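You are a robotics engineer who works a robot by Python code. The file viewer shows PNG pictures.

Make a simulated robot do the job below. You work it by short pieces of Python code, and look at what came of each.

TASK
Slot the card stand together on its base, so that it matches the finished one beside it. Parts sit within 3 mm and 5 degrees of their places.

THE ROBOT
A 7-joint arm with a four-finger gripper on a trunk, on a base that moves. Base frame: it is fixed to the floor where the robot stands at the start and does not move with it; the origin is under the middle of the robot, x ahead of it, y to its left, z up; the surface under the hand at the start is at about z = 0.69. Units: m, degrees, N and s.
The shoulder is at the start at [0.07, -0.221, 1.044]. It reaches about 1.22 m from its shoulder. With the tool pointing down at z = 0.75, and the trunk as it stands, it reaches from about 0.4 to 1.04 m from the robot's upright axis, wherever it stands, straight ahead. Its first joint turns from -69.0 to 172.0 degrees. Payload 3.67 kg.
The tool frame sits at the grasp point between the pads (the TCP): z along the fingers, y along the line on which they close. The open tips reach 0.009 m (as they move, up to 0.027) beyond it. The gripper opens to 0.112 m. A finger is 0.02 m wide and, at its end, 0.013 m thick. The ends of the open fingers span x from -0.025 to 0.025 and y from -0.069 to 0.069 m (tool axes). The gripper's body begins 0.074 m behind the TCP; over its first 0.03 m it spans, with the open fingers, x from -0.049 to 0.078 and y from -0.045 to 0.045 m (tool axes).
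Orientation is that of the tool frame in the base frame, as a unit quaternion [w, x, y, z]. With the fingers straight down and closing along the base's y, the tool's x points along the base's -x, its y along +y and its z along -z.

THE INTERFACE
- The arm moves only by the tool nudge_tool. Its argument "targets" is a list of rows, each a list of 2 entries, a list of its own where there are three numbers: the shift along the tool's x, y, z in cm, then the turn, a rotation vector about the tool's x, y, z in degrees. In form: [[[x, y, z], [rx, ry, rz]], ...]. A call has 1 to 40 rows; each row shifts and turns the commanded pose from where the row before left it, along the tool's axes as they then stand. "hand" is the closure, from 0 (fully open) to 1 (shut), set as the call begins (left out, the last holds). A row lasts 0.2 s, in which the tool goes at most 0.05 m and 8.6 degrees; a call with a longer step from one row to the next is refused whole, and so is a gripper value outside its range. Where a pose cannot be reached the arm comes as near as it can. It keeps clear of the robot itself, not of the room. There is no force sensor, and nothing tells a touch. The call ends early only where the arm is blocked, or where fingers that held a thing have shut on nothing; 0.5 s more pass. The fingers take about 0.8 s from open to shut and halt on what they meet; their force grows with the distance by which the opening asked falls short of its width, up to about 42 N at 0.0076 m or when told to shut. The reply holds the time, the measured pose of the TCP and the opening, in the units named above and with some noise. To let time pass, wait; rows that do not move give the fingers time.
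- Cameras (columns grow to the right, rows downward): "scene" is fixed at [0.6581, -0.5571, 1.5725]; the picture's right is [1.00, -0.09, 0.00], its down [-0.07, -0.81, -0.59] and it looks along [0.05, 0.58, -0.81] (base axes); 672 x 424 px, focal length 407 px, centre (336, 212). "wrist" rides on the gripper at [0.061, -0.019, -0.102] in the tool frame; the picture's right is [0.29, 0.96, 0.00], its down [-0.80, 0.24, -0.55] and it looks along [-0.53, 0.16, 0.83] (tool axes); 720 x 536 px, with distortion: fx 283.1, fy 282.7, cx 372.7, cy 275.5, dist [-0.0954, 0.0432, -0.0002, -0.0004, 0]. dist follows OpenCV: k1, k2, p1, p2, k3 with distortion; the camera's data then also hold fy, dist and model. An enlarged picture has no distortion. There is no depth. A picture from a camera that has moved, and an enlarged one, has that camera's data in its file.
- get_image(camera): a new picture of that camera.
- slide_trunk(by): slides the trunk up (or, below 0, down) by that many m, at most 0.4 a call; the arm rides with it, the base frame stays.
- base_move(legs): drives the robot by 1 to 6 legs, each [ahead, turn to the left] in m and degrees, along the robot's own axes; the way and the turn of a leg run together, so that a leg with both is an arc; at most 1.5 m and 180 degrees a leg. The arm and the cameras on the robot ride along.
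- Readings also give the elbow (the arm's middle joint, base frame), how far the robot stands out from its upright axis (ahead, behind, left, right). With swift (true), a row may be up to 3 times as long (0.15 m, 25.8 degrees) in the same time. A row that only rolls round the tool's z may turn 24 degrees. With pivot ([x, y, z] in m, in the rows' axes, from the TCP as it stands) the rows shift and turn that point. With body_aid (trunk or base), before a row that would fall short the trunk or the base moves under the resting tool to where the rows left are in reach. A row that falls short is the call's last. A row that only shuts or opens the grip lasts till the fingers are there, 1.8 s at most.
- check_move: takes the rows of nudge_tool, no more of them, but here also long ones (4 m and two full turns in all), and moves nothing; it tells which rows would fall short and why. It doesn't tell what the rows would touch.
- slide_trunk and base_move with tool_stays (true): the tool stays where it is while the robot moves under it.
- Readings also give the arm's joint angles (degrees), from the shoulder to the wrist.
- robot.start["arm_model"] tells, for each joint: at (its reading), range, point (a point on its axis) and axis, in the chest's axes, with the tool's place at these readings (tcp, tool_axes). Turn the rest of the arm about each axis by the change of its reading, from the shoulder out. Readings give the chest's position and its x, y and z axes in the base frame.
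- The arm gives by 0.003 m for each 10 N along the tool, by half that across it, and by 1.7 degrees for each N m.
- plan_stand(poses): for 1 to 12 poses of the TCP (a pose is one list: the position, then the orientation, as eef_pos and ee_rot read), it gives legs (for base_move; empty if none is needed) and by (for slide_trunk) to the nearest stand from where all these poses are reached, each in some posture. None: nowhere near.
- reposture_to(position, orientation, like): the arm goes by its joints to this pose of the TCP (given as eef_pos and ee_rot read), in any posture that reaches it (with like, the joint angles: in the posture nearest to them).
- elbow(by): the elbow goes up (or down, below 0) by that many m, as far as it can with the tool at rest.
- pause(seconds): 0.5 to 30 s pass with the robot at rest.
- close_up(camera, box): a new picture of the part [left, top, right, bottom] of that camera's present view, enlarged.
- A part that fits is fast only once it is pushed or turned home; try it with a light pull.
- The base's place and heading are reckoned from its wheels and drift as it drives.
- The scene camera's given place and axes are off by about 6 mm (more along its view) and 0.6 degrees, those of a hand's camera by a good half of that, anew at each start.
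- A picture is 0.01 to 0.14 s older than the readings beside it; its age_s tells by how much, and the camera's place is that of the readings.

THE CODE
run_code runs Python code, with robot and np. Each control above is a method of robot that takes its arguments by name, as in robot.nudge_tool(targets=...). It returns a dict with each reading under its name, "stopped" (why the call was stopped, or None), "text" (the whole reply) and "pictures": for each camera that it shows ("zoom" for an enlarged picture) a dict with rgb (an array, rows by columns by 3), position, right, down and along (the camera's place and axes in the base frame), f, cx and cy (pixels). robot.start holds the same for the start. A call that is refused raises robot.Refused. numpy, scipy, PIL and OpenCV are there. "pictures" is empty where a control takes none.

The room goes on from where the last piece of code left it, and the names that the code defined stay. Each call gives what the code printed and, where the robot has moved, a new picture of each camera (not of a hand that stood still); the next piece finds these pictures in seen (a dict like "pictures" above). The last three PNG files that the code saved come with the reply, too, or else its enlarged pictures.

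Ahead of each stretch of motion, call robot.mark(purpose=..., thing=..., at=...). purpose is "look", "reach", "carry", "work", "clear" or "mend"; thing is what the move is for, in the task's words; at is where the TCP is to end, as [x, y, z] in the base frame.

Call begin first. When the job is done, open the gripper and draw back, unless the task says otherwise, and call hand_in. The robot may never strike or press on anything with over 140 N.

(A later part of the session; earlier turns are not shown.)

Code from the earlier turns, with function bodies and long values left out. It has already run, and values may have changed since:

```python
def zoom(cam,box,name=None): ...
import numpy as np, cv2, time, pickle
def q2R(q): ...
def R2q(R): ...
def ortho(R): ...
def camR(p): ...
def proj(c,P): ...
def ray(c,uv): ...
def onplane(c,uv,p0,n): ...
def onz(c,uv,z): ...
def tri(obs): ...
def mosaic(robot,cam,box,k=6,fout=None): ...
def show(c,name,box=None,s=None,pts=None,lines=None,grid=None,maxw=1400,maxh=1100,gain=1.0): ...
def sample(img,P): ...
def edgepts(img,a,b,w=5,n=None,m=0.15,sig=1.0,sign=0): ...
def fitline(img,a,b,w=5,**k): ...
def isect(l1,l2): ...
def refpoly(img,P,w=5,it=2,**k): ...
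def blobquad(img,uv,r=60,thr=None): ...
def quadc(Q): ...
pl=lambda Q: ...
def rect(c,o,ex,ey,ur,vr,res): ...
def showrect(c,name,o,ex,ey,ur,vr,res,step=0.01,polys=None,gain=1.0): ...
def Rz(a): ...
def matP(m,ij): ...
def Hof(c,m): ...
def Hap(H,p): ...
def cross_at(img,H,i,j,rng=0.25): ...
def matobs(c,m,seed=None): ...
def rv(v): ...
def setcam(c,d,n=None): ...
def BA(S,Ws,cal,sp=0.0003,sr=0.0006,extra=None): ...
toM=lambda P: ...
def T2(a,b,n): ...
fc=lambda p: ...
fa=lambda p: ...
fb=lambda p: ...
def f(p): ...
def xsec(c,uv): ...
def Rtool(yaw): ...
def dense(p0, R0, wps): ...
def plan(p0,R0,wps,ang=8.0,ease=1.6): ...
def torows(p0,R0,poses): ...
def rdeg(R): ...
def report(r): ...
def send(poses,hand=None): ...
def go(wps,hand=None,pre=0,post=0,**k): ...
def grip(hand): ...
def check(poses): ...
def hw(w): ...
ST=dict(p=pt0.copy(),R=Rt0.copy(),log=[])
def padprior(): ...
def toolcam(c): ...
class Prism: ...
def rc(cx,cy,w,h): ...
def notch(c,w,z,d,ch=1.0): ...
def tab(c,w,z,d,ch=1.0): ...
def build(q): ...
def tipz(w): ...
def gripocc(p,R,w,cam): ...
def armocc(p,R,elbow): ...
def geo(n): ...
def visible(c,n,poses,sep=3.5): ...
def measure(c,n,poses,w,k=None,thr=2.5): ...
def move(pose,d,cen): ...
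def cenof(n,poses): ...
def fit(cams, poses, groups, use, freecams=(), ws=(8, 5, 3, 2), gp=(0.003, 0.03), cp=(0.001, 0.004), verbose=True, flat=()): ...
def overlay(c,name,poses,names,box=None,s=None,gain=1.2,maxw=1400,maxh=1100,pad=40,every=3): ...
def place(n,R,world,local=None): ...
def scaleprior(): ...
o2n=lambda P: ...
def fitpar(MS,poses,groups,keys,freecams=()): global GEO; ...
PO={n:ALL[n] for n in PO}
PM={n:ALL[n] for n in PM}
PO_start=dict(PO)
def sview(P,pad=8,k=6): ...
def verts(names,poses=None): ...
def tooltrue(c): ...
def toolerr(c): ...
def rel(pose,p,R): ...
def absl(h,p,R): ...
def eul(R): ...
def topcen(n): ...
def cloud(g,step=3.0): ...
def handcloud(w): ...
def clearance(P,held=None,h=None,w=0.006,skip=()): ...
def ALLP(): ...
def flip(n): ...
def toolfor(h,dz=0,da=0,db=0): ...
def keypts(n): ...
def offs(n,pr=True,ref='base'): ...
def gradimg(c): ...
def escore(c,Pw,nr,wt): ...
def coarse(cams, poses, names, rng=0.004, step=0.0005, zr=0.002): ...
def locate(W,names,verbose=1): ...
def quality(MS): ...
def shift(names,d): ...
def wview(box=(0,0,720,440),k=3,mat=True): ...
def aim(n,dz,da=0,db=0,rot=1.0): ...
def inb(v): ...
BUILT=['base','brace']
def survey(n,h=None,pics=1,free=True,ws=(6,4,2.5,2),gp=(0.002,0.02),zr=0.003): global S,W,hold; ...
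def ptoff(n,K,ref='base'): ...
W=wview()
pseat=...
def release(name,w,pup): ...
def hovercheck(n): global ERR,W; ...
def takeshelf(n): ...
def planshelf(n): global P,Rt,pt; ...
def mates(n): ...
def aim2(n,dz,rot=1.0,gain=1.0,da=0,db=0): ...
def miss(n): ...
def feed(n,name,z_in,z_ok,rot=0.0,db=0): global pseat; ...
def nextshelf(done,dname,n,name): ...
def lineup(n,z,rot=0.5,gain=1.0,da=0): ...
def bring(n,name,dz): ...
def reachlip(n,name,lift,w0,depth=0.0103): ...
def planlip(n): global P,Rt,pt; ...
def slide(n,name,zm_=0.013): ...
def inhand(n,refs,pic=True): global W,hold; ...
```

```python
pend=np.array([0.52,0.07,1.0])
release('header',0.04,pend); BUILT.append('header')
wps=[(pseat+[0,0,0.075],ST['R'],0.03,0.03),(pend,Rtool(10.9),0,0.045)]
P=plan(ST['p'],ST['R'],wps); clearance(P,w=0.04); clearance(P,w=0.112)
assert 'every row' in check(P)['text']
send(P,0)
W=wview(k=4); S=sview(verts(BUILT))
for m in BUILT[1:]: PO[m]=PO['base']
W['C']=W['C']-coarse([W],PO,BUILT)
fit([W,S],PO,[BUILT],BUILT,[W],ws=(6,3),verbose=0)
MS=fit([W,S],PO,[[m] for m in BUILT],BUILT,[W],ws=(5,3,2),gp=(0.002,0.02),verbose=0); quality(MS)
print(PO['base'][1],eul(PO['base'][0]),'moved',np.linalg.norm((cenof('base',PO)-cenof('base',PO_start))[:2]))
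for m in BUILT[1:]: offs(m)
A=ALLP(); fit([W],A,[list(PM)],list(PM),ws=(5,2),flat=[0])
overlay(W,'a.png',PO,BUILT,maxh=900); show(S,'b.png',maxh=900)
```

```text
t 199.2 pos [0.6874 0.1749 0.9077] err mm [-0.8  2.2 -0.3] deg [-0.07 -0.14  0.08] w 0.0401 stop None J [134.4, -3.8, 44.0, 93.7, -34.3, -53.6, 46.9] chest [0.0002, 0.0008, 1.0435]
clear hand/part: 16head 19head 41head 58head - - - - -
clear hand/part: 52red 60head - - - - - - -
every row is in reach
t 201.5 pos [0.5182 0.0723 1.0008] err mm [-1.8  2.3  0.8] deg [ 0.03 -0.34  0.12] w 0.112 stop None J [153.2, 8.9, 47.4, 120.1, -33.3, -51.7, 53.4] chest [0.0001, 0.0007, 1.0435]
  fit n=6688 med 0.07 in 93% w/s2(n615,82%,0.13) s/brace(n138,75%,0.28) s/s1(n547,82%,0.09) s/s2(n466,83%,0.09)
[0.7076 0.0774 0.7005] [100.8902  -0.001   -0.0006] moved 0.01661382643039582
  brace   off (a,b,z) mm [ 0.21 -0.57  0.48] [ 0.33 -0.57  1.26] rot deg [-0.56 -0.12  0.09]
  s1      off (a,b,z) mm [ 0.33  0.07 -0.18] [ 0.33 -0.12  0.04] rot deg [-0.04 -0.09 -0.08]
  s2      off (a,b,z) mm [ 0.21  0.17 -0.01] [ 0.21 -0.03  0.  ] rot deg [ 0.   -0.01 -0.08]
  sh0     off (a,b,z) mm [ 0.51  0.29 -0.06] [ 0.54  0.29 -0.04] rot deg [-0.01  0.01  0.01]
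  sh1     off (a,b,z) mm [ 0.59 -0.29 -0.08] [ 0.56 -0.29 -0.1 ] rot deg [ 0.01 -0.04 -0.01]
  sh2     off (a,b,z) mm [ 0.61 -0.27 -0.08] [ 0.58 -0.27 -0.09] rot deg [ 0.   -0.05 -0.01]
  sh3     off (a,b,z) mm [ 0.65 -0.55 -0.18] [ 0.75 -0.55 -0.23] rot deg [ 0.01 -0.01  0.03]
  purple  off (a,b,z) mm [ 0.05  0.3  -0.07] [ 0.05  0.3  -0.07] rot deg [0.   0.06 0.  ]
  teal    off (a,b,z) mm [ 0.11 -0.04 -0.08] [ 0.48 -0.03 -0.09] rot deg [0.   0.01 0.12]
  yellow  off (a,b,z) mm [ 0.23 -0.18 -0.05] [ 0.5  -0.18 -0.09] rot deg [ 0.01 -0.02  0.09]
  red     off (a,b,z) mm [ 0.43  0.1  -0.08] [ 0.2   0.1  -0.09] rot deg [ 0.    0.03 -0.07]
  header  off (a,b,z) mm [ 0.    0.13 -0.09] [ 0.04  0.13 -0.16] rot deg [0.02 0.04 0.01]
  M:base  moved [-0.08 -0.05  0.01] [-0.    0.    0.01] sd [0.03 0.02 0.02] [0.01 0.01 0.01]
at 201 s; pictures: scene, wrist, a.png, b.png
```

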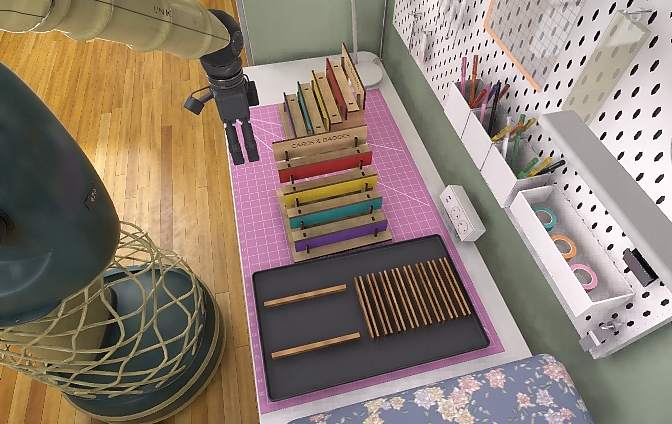

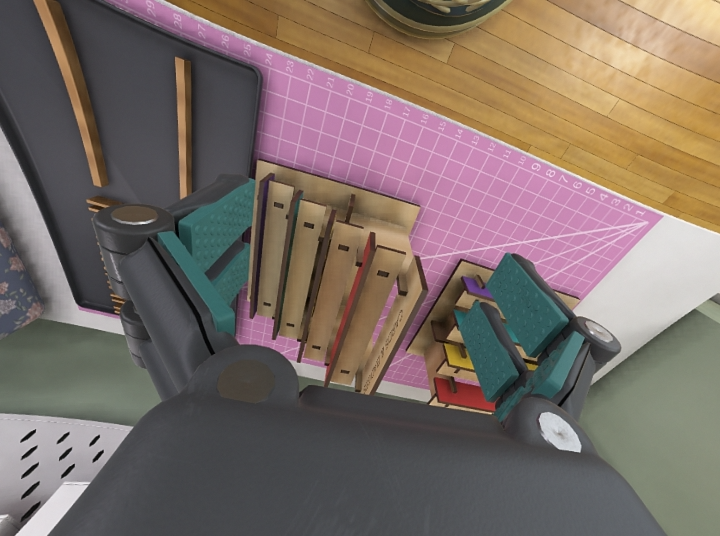

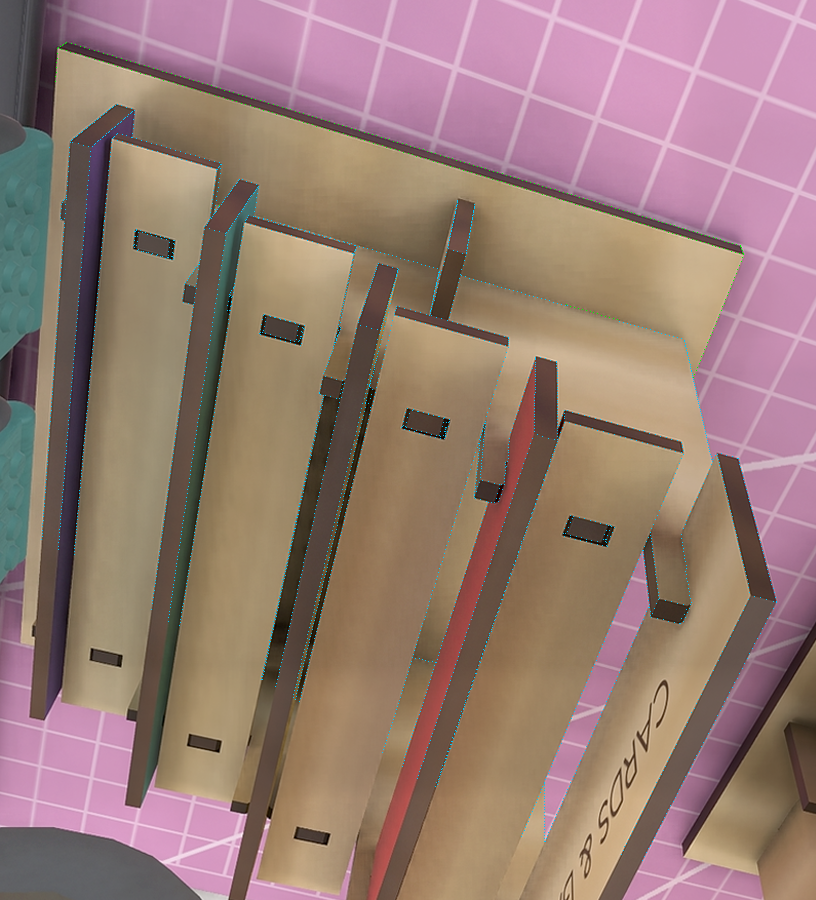

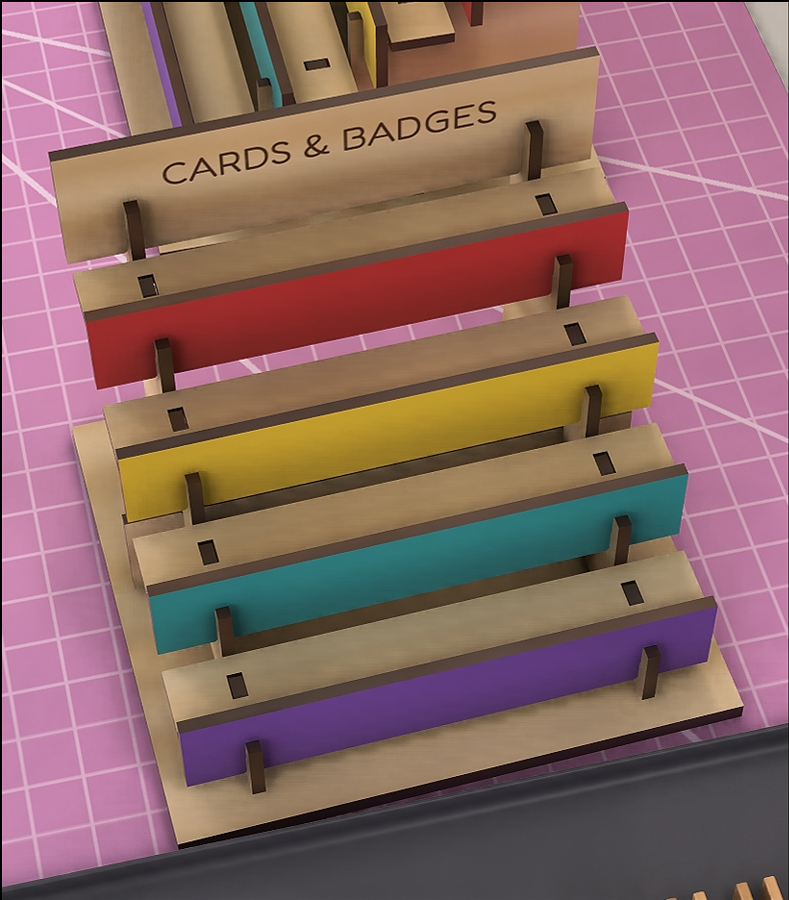

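Request:
hand_in()

```text
Handed in.
```

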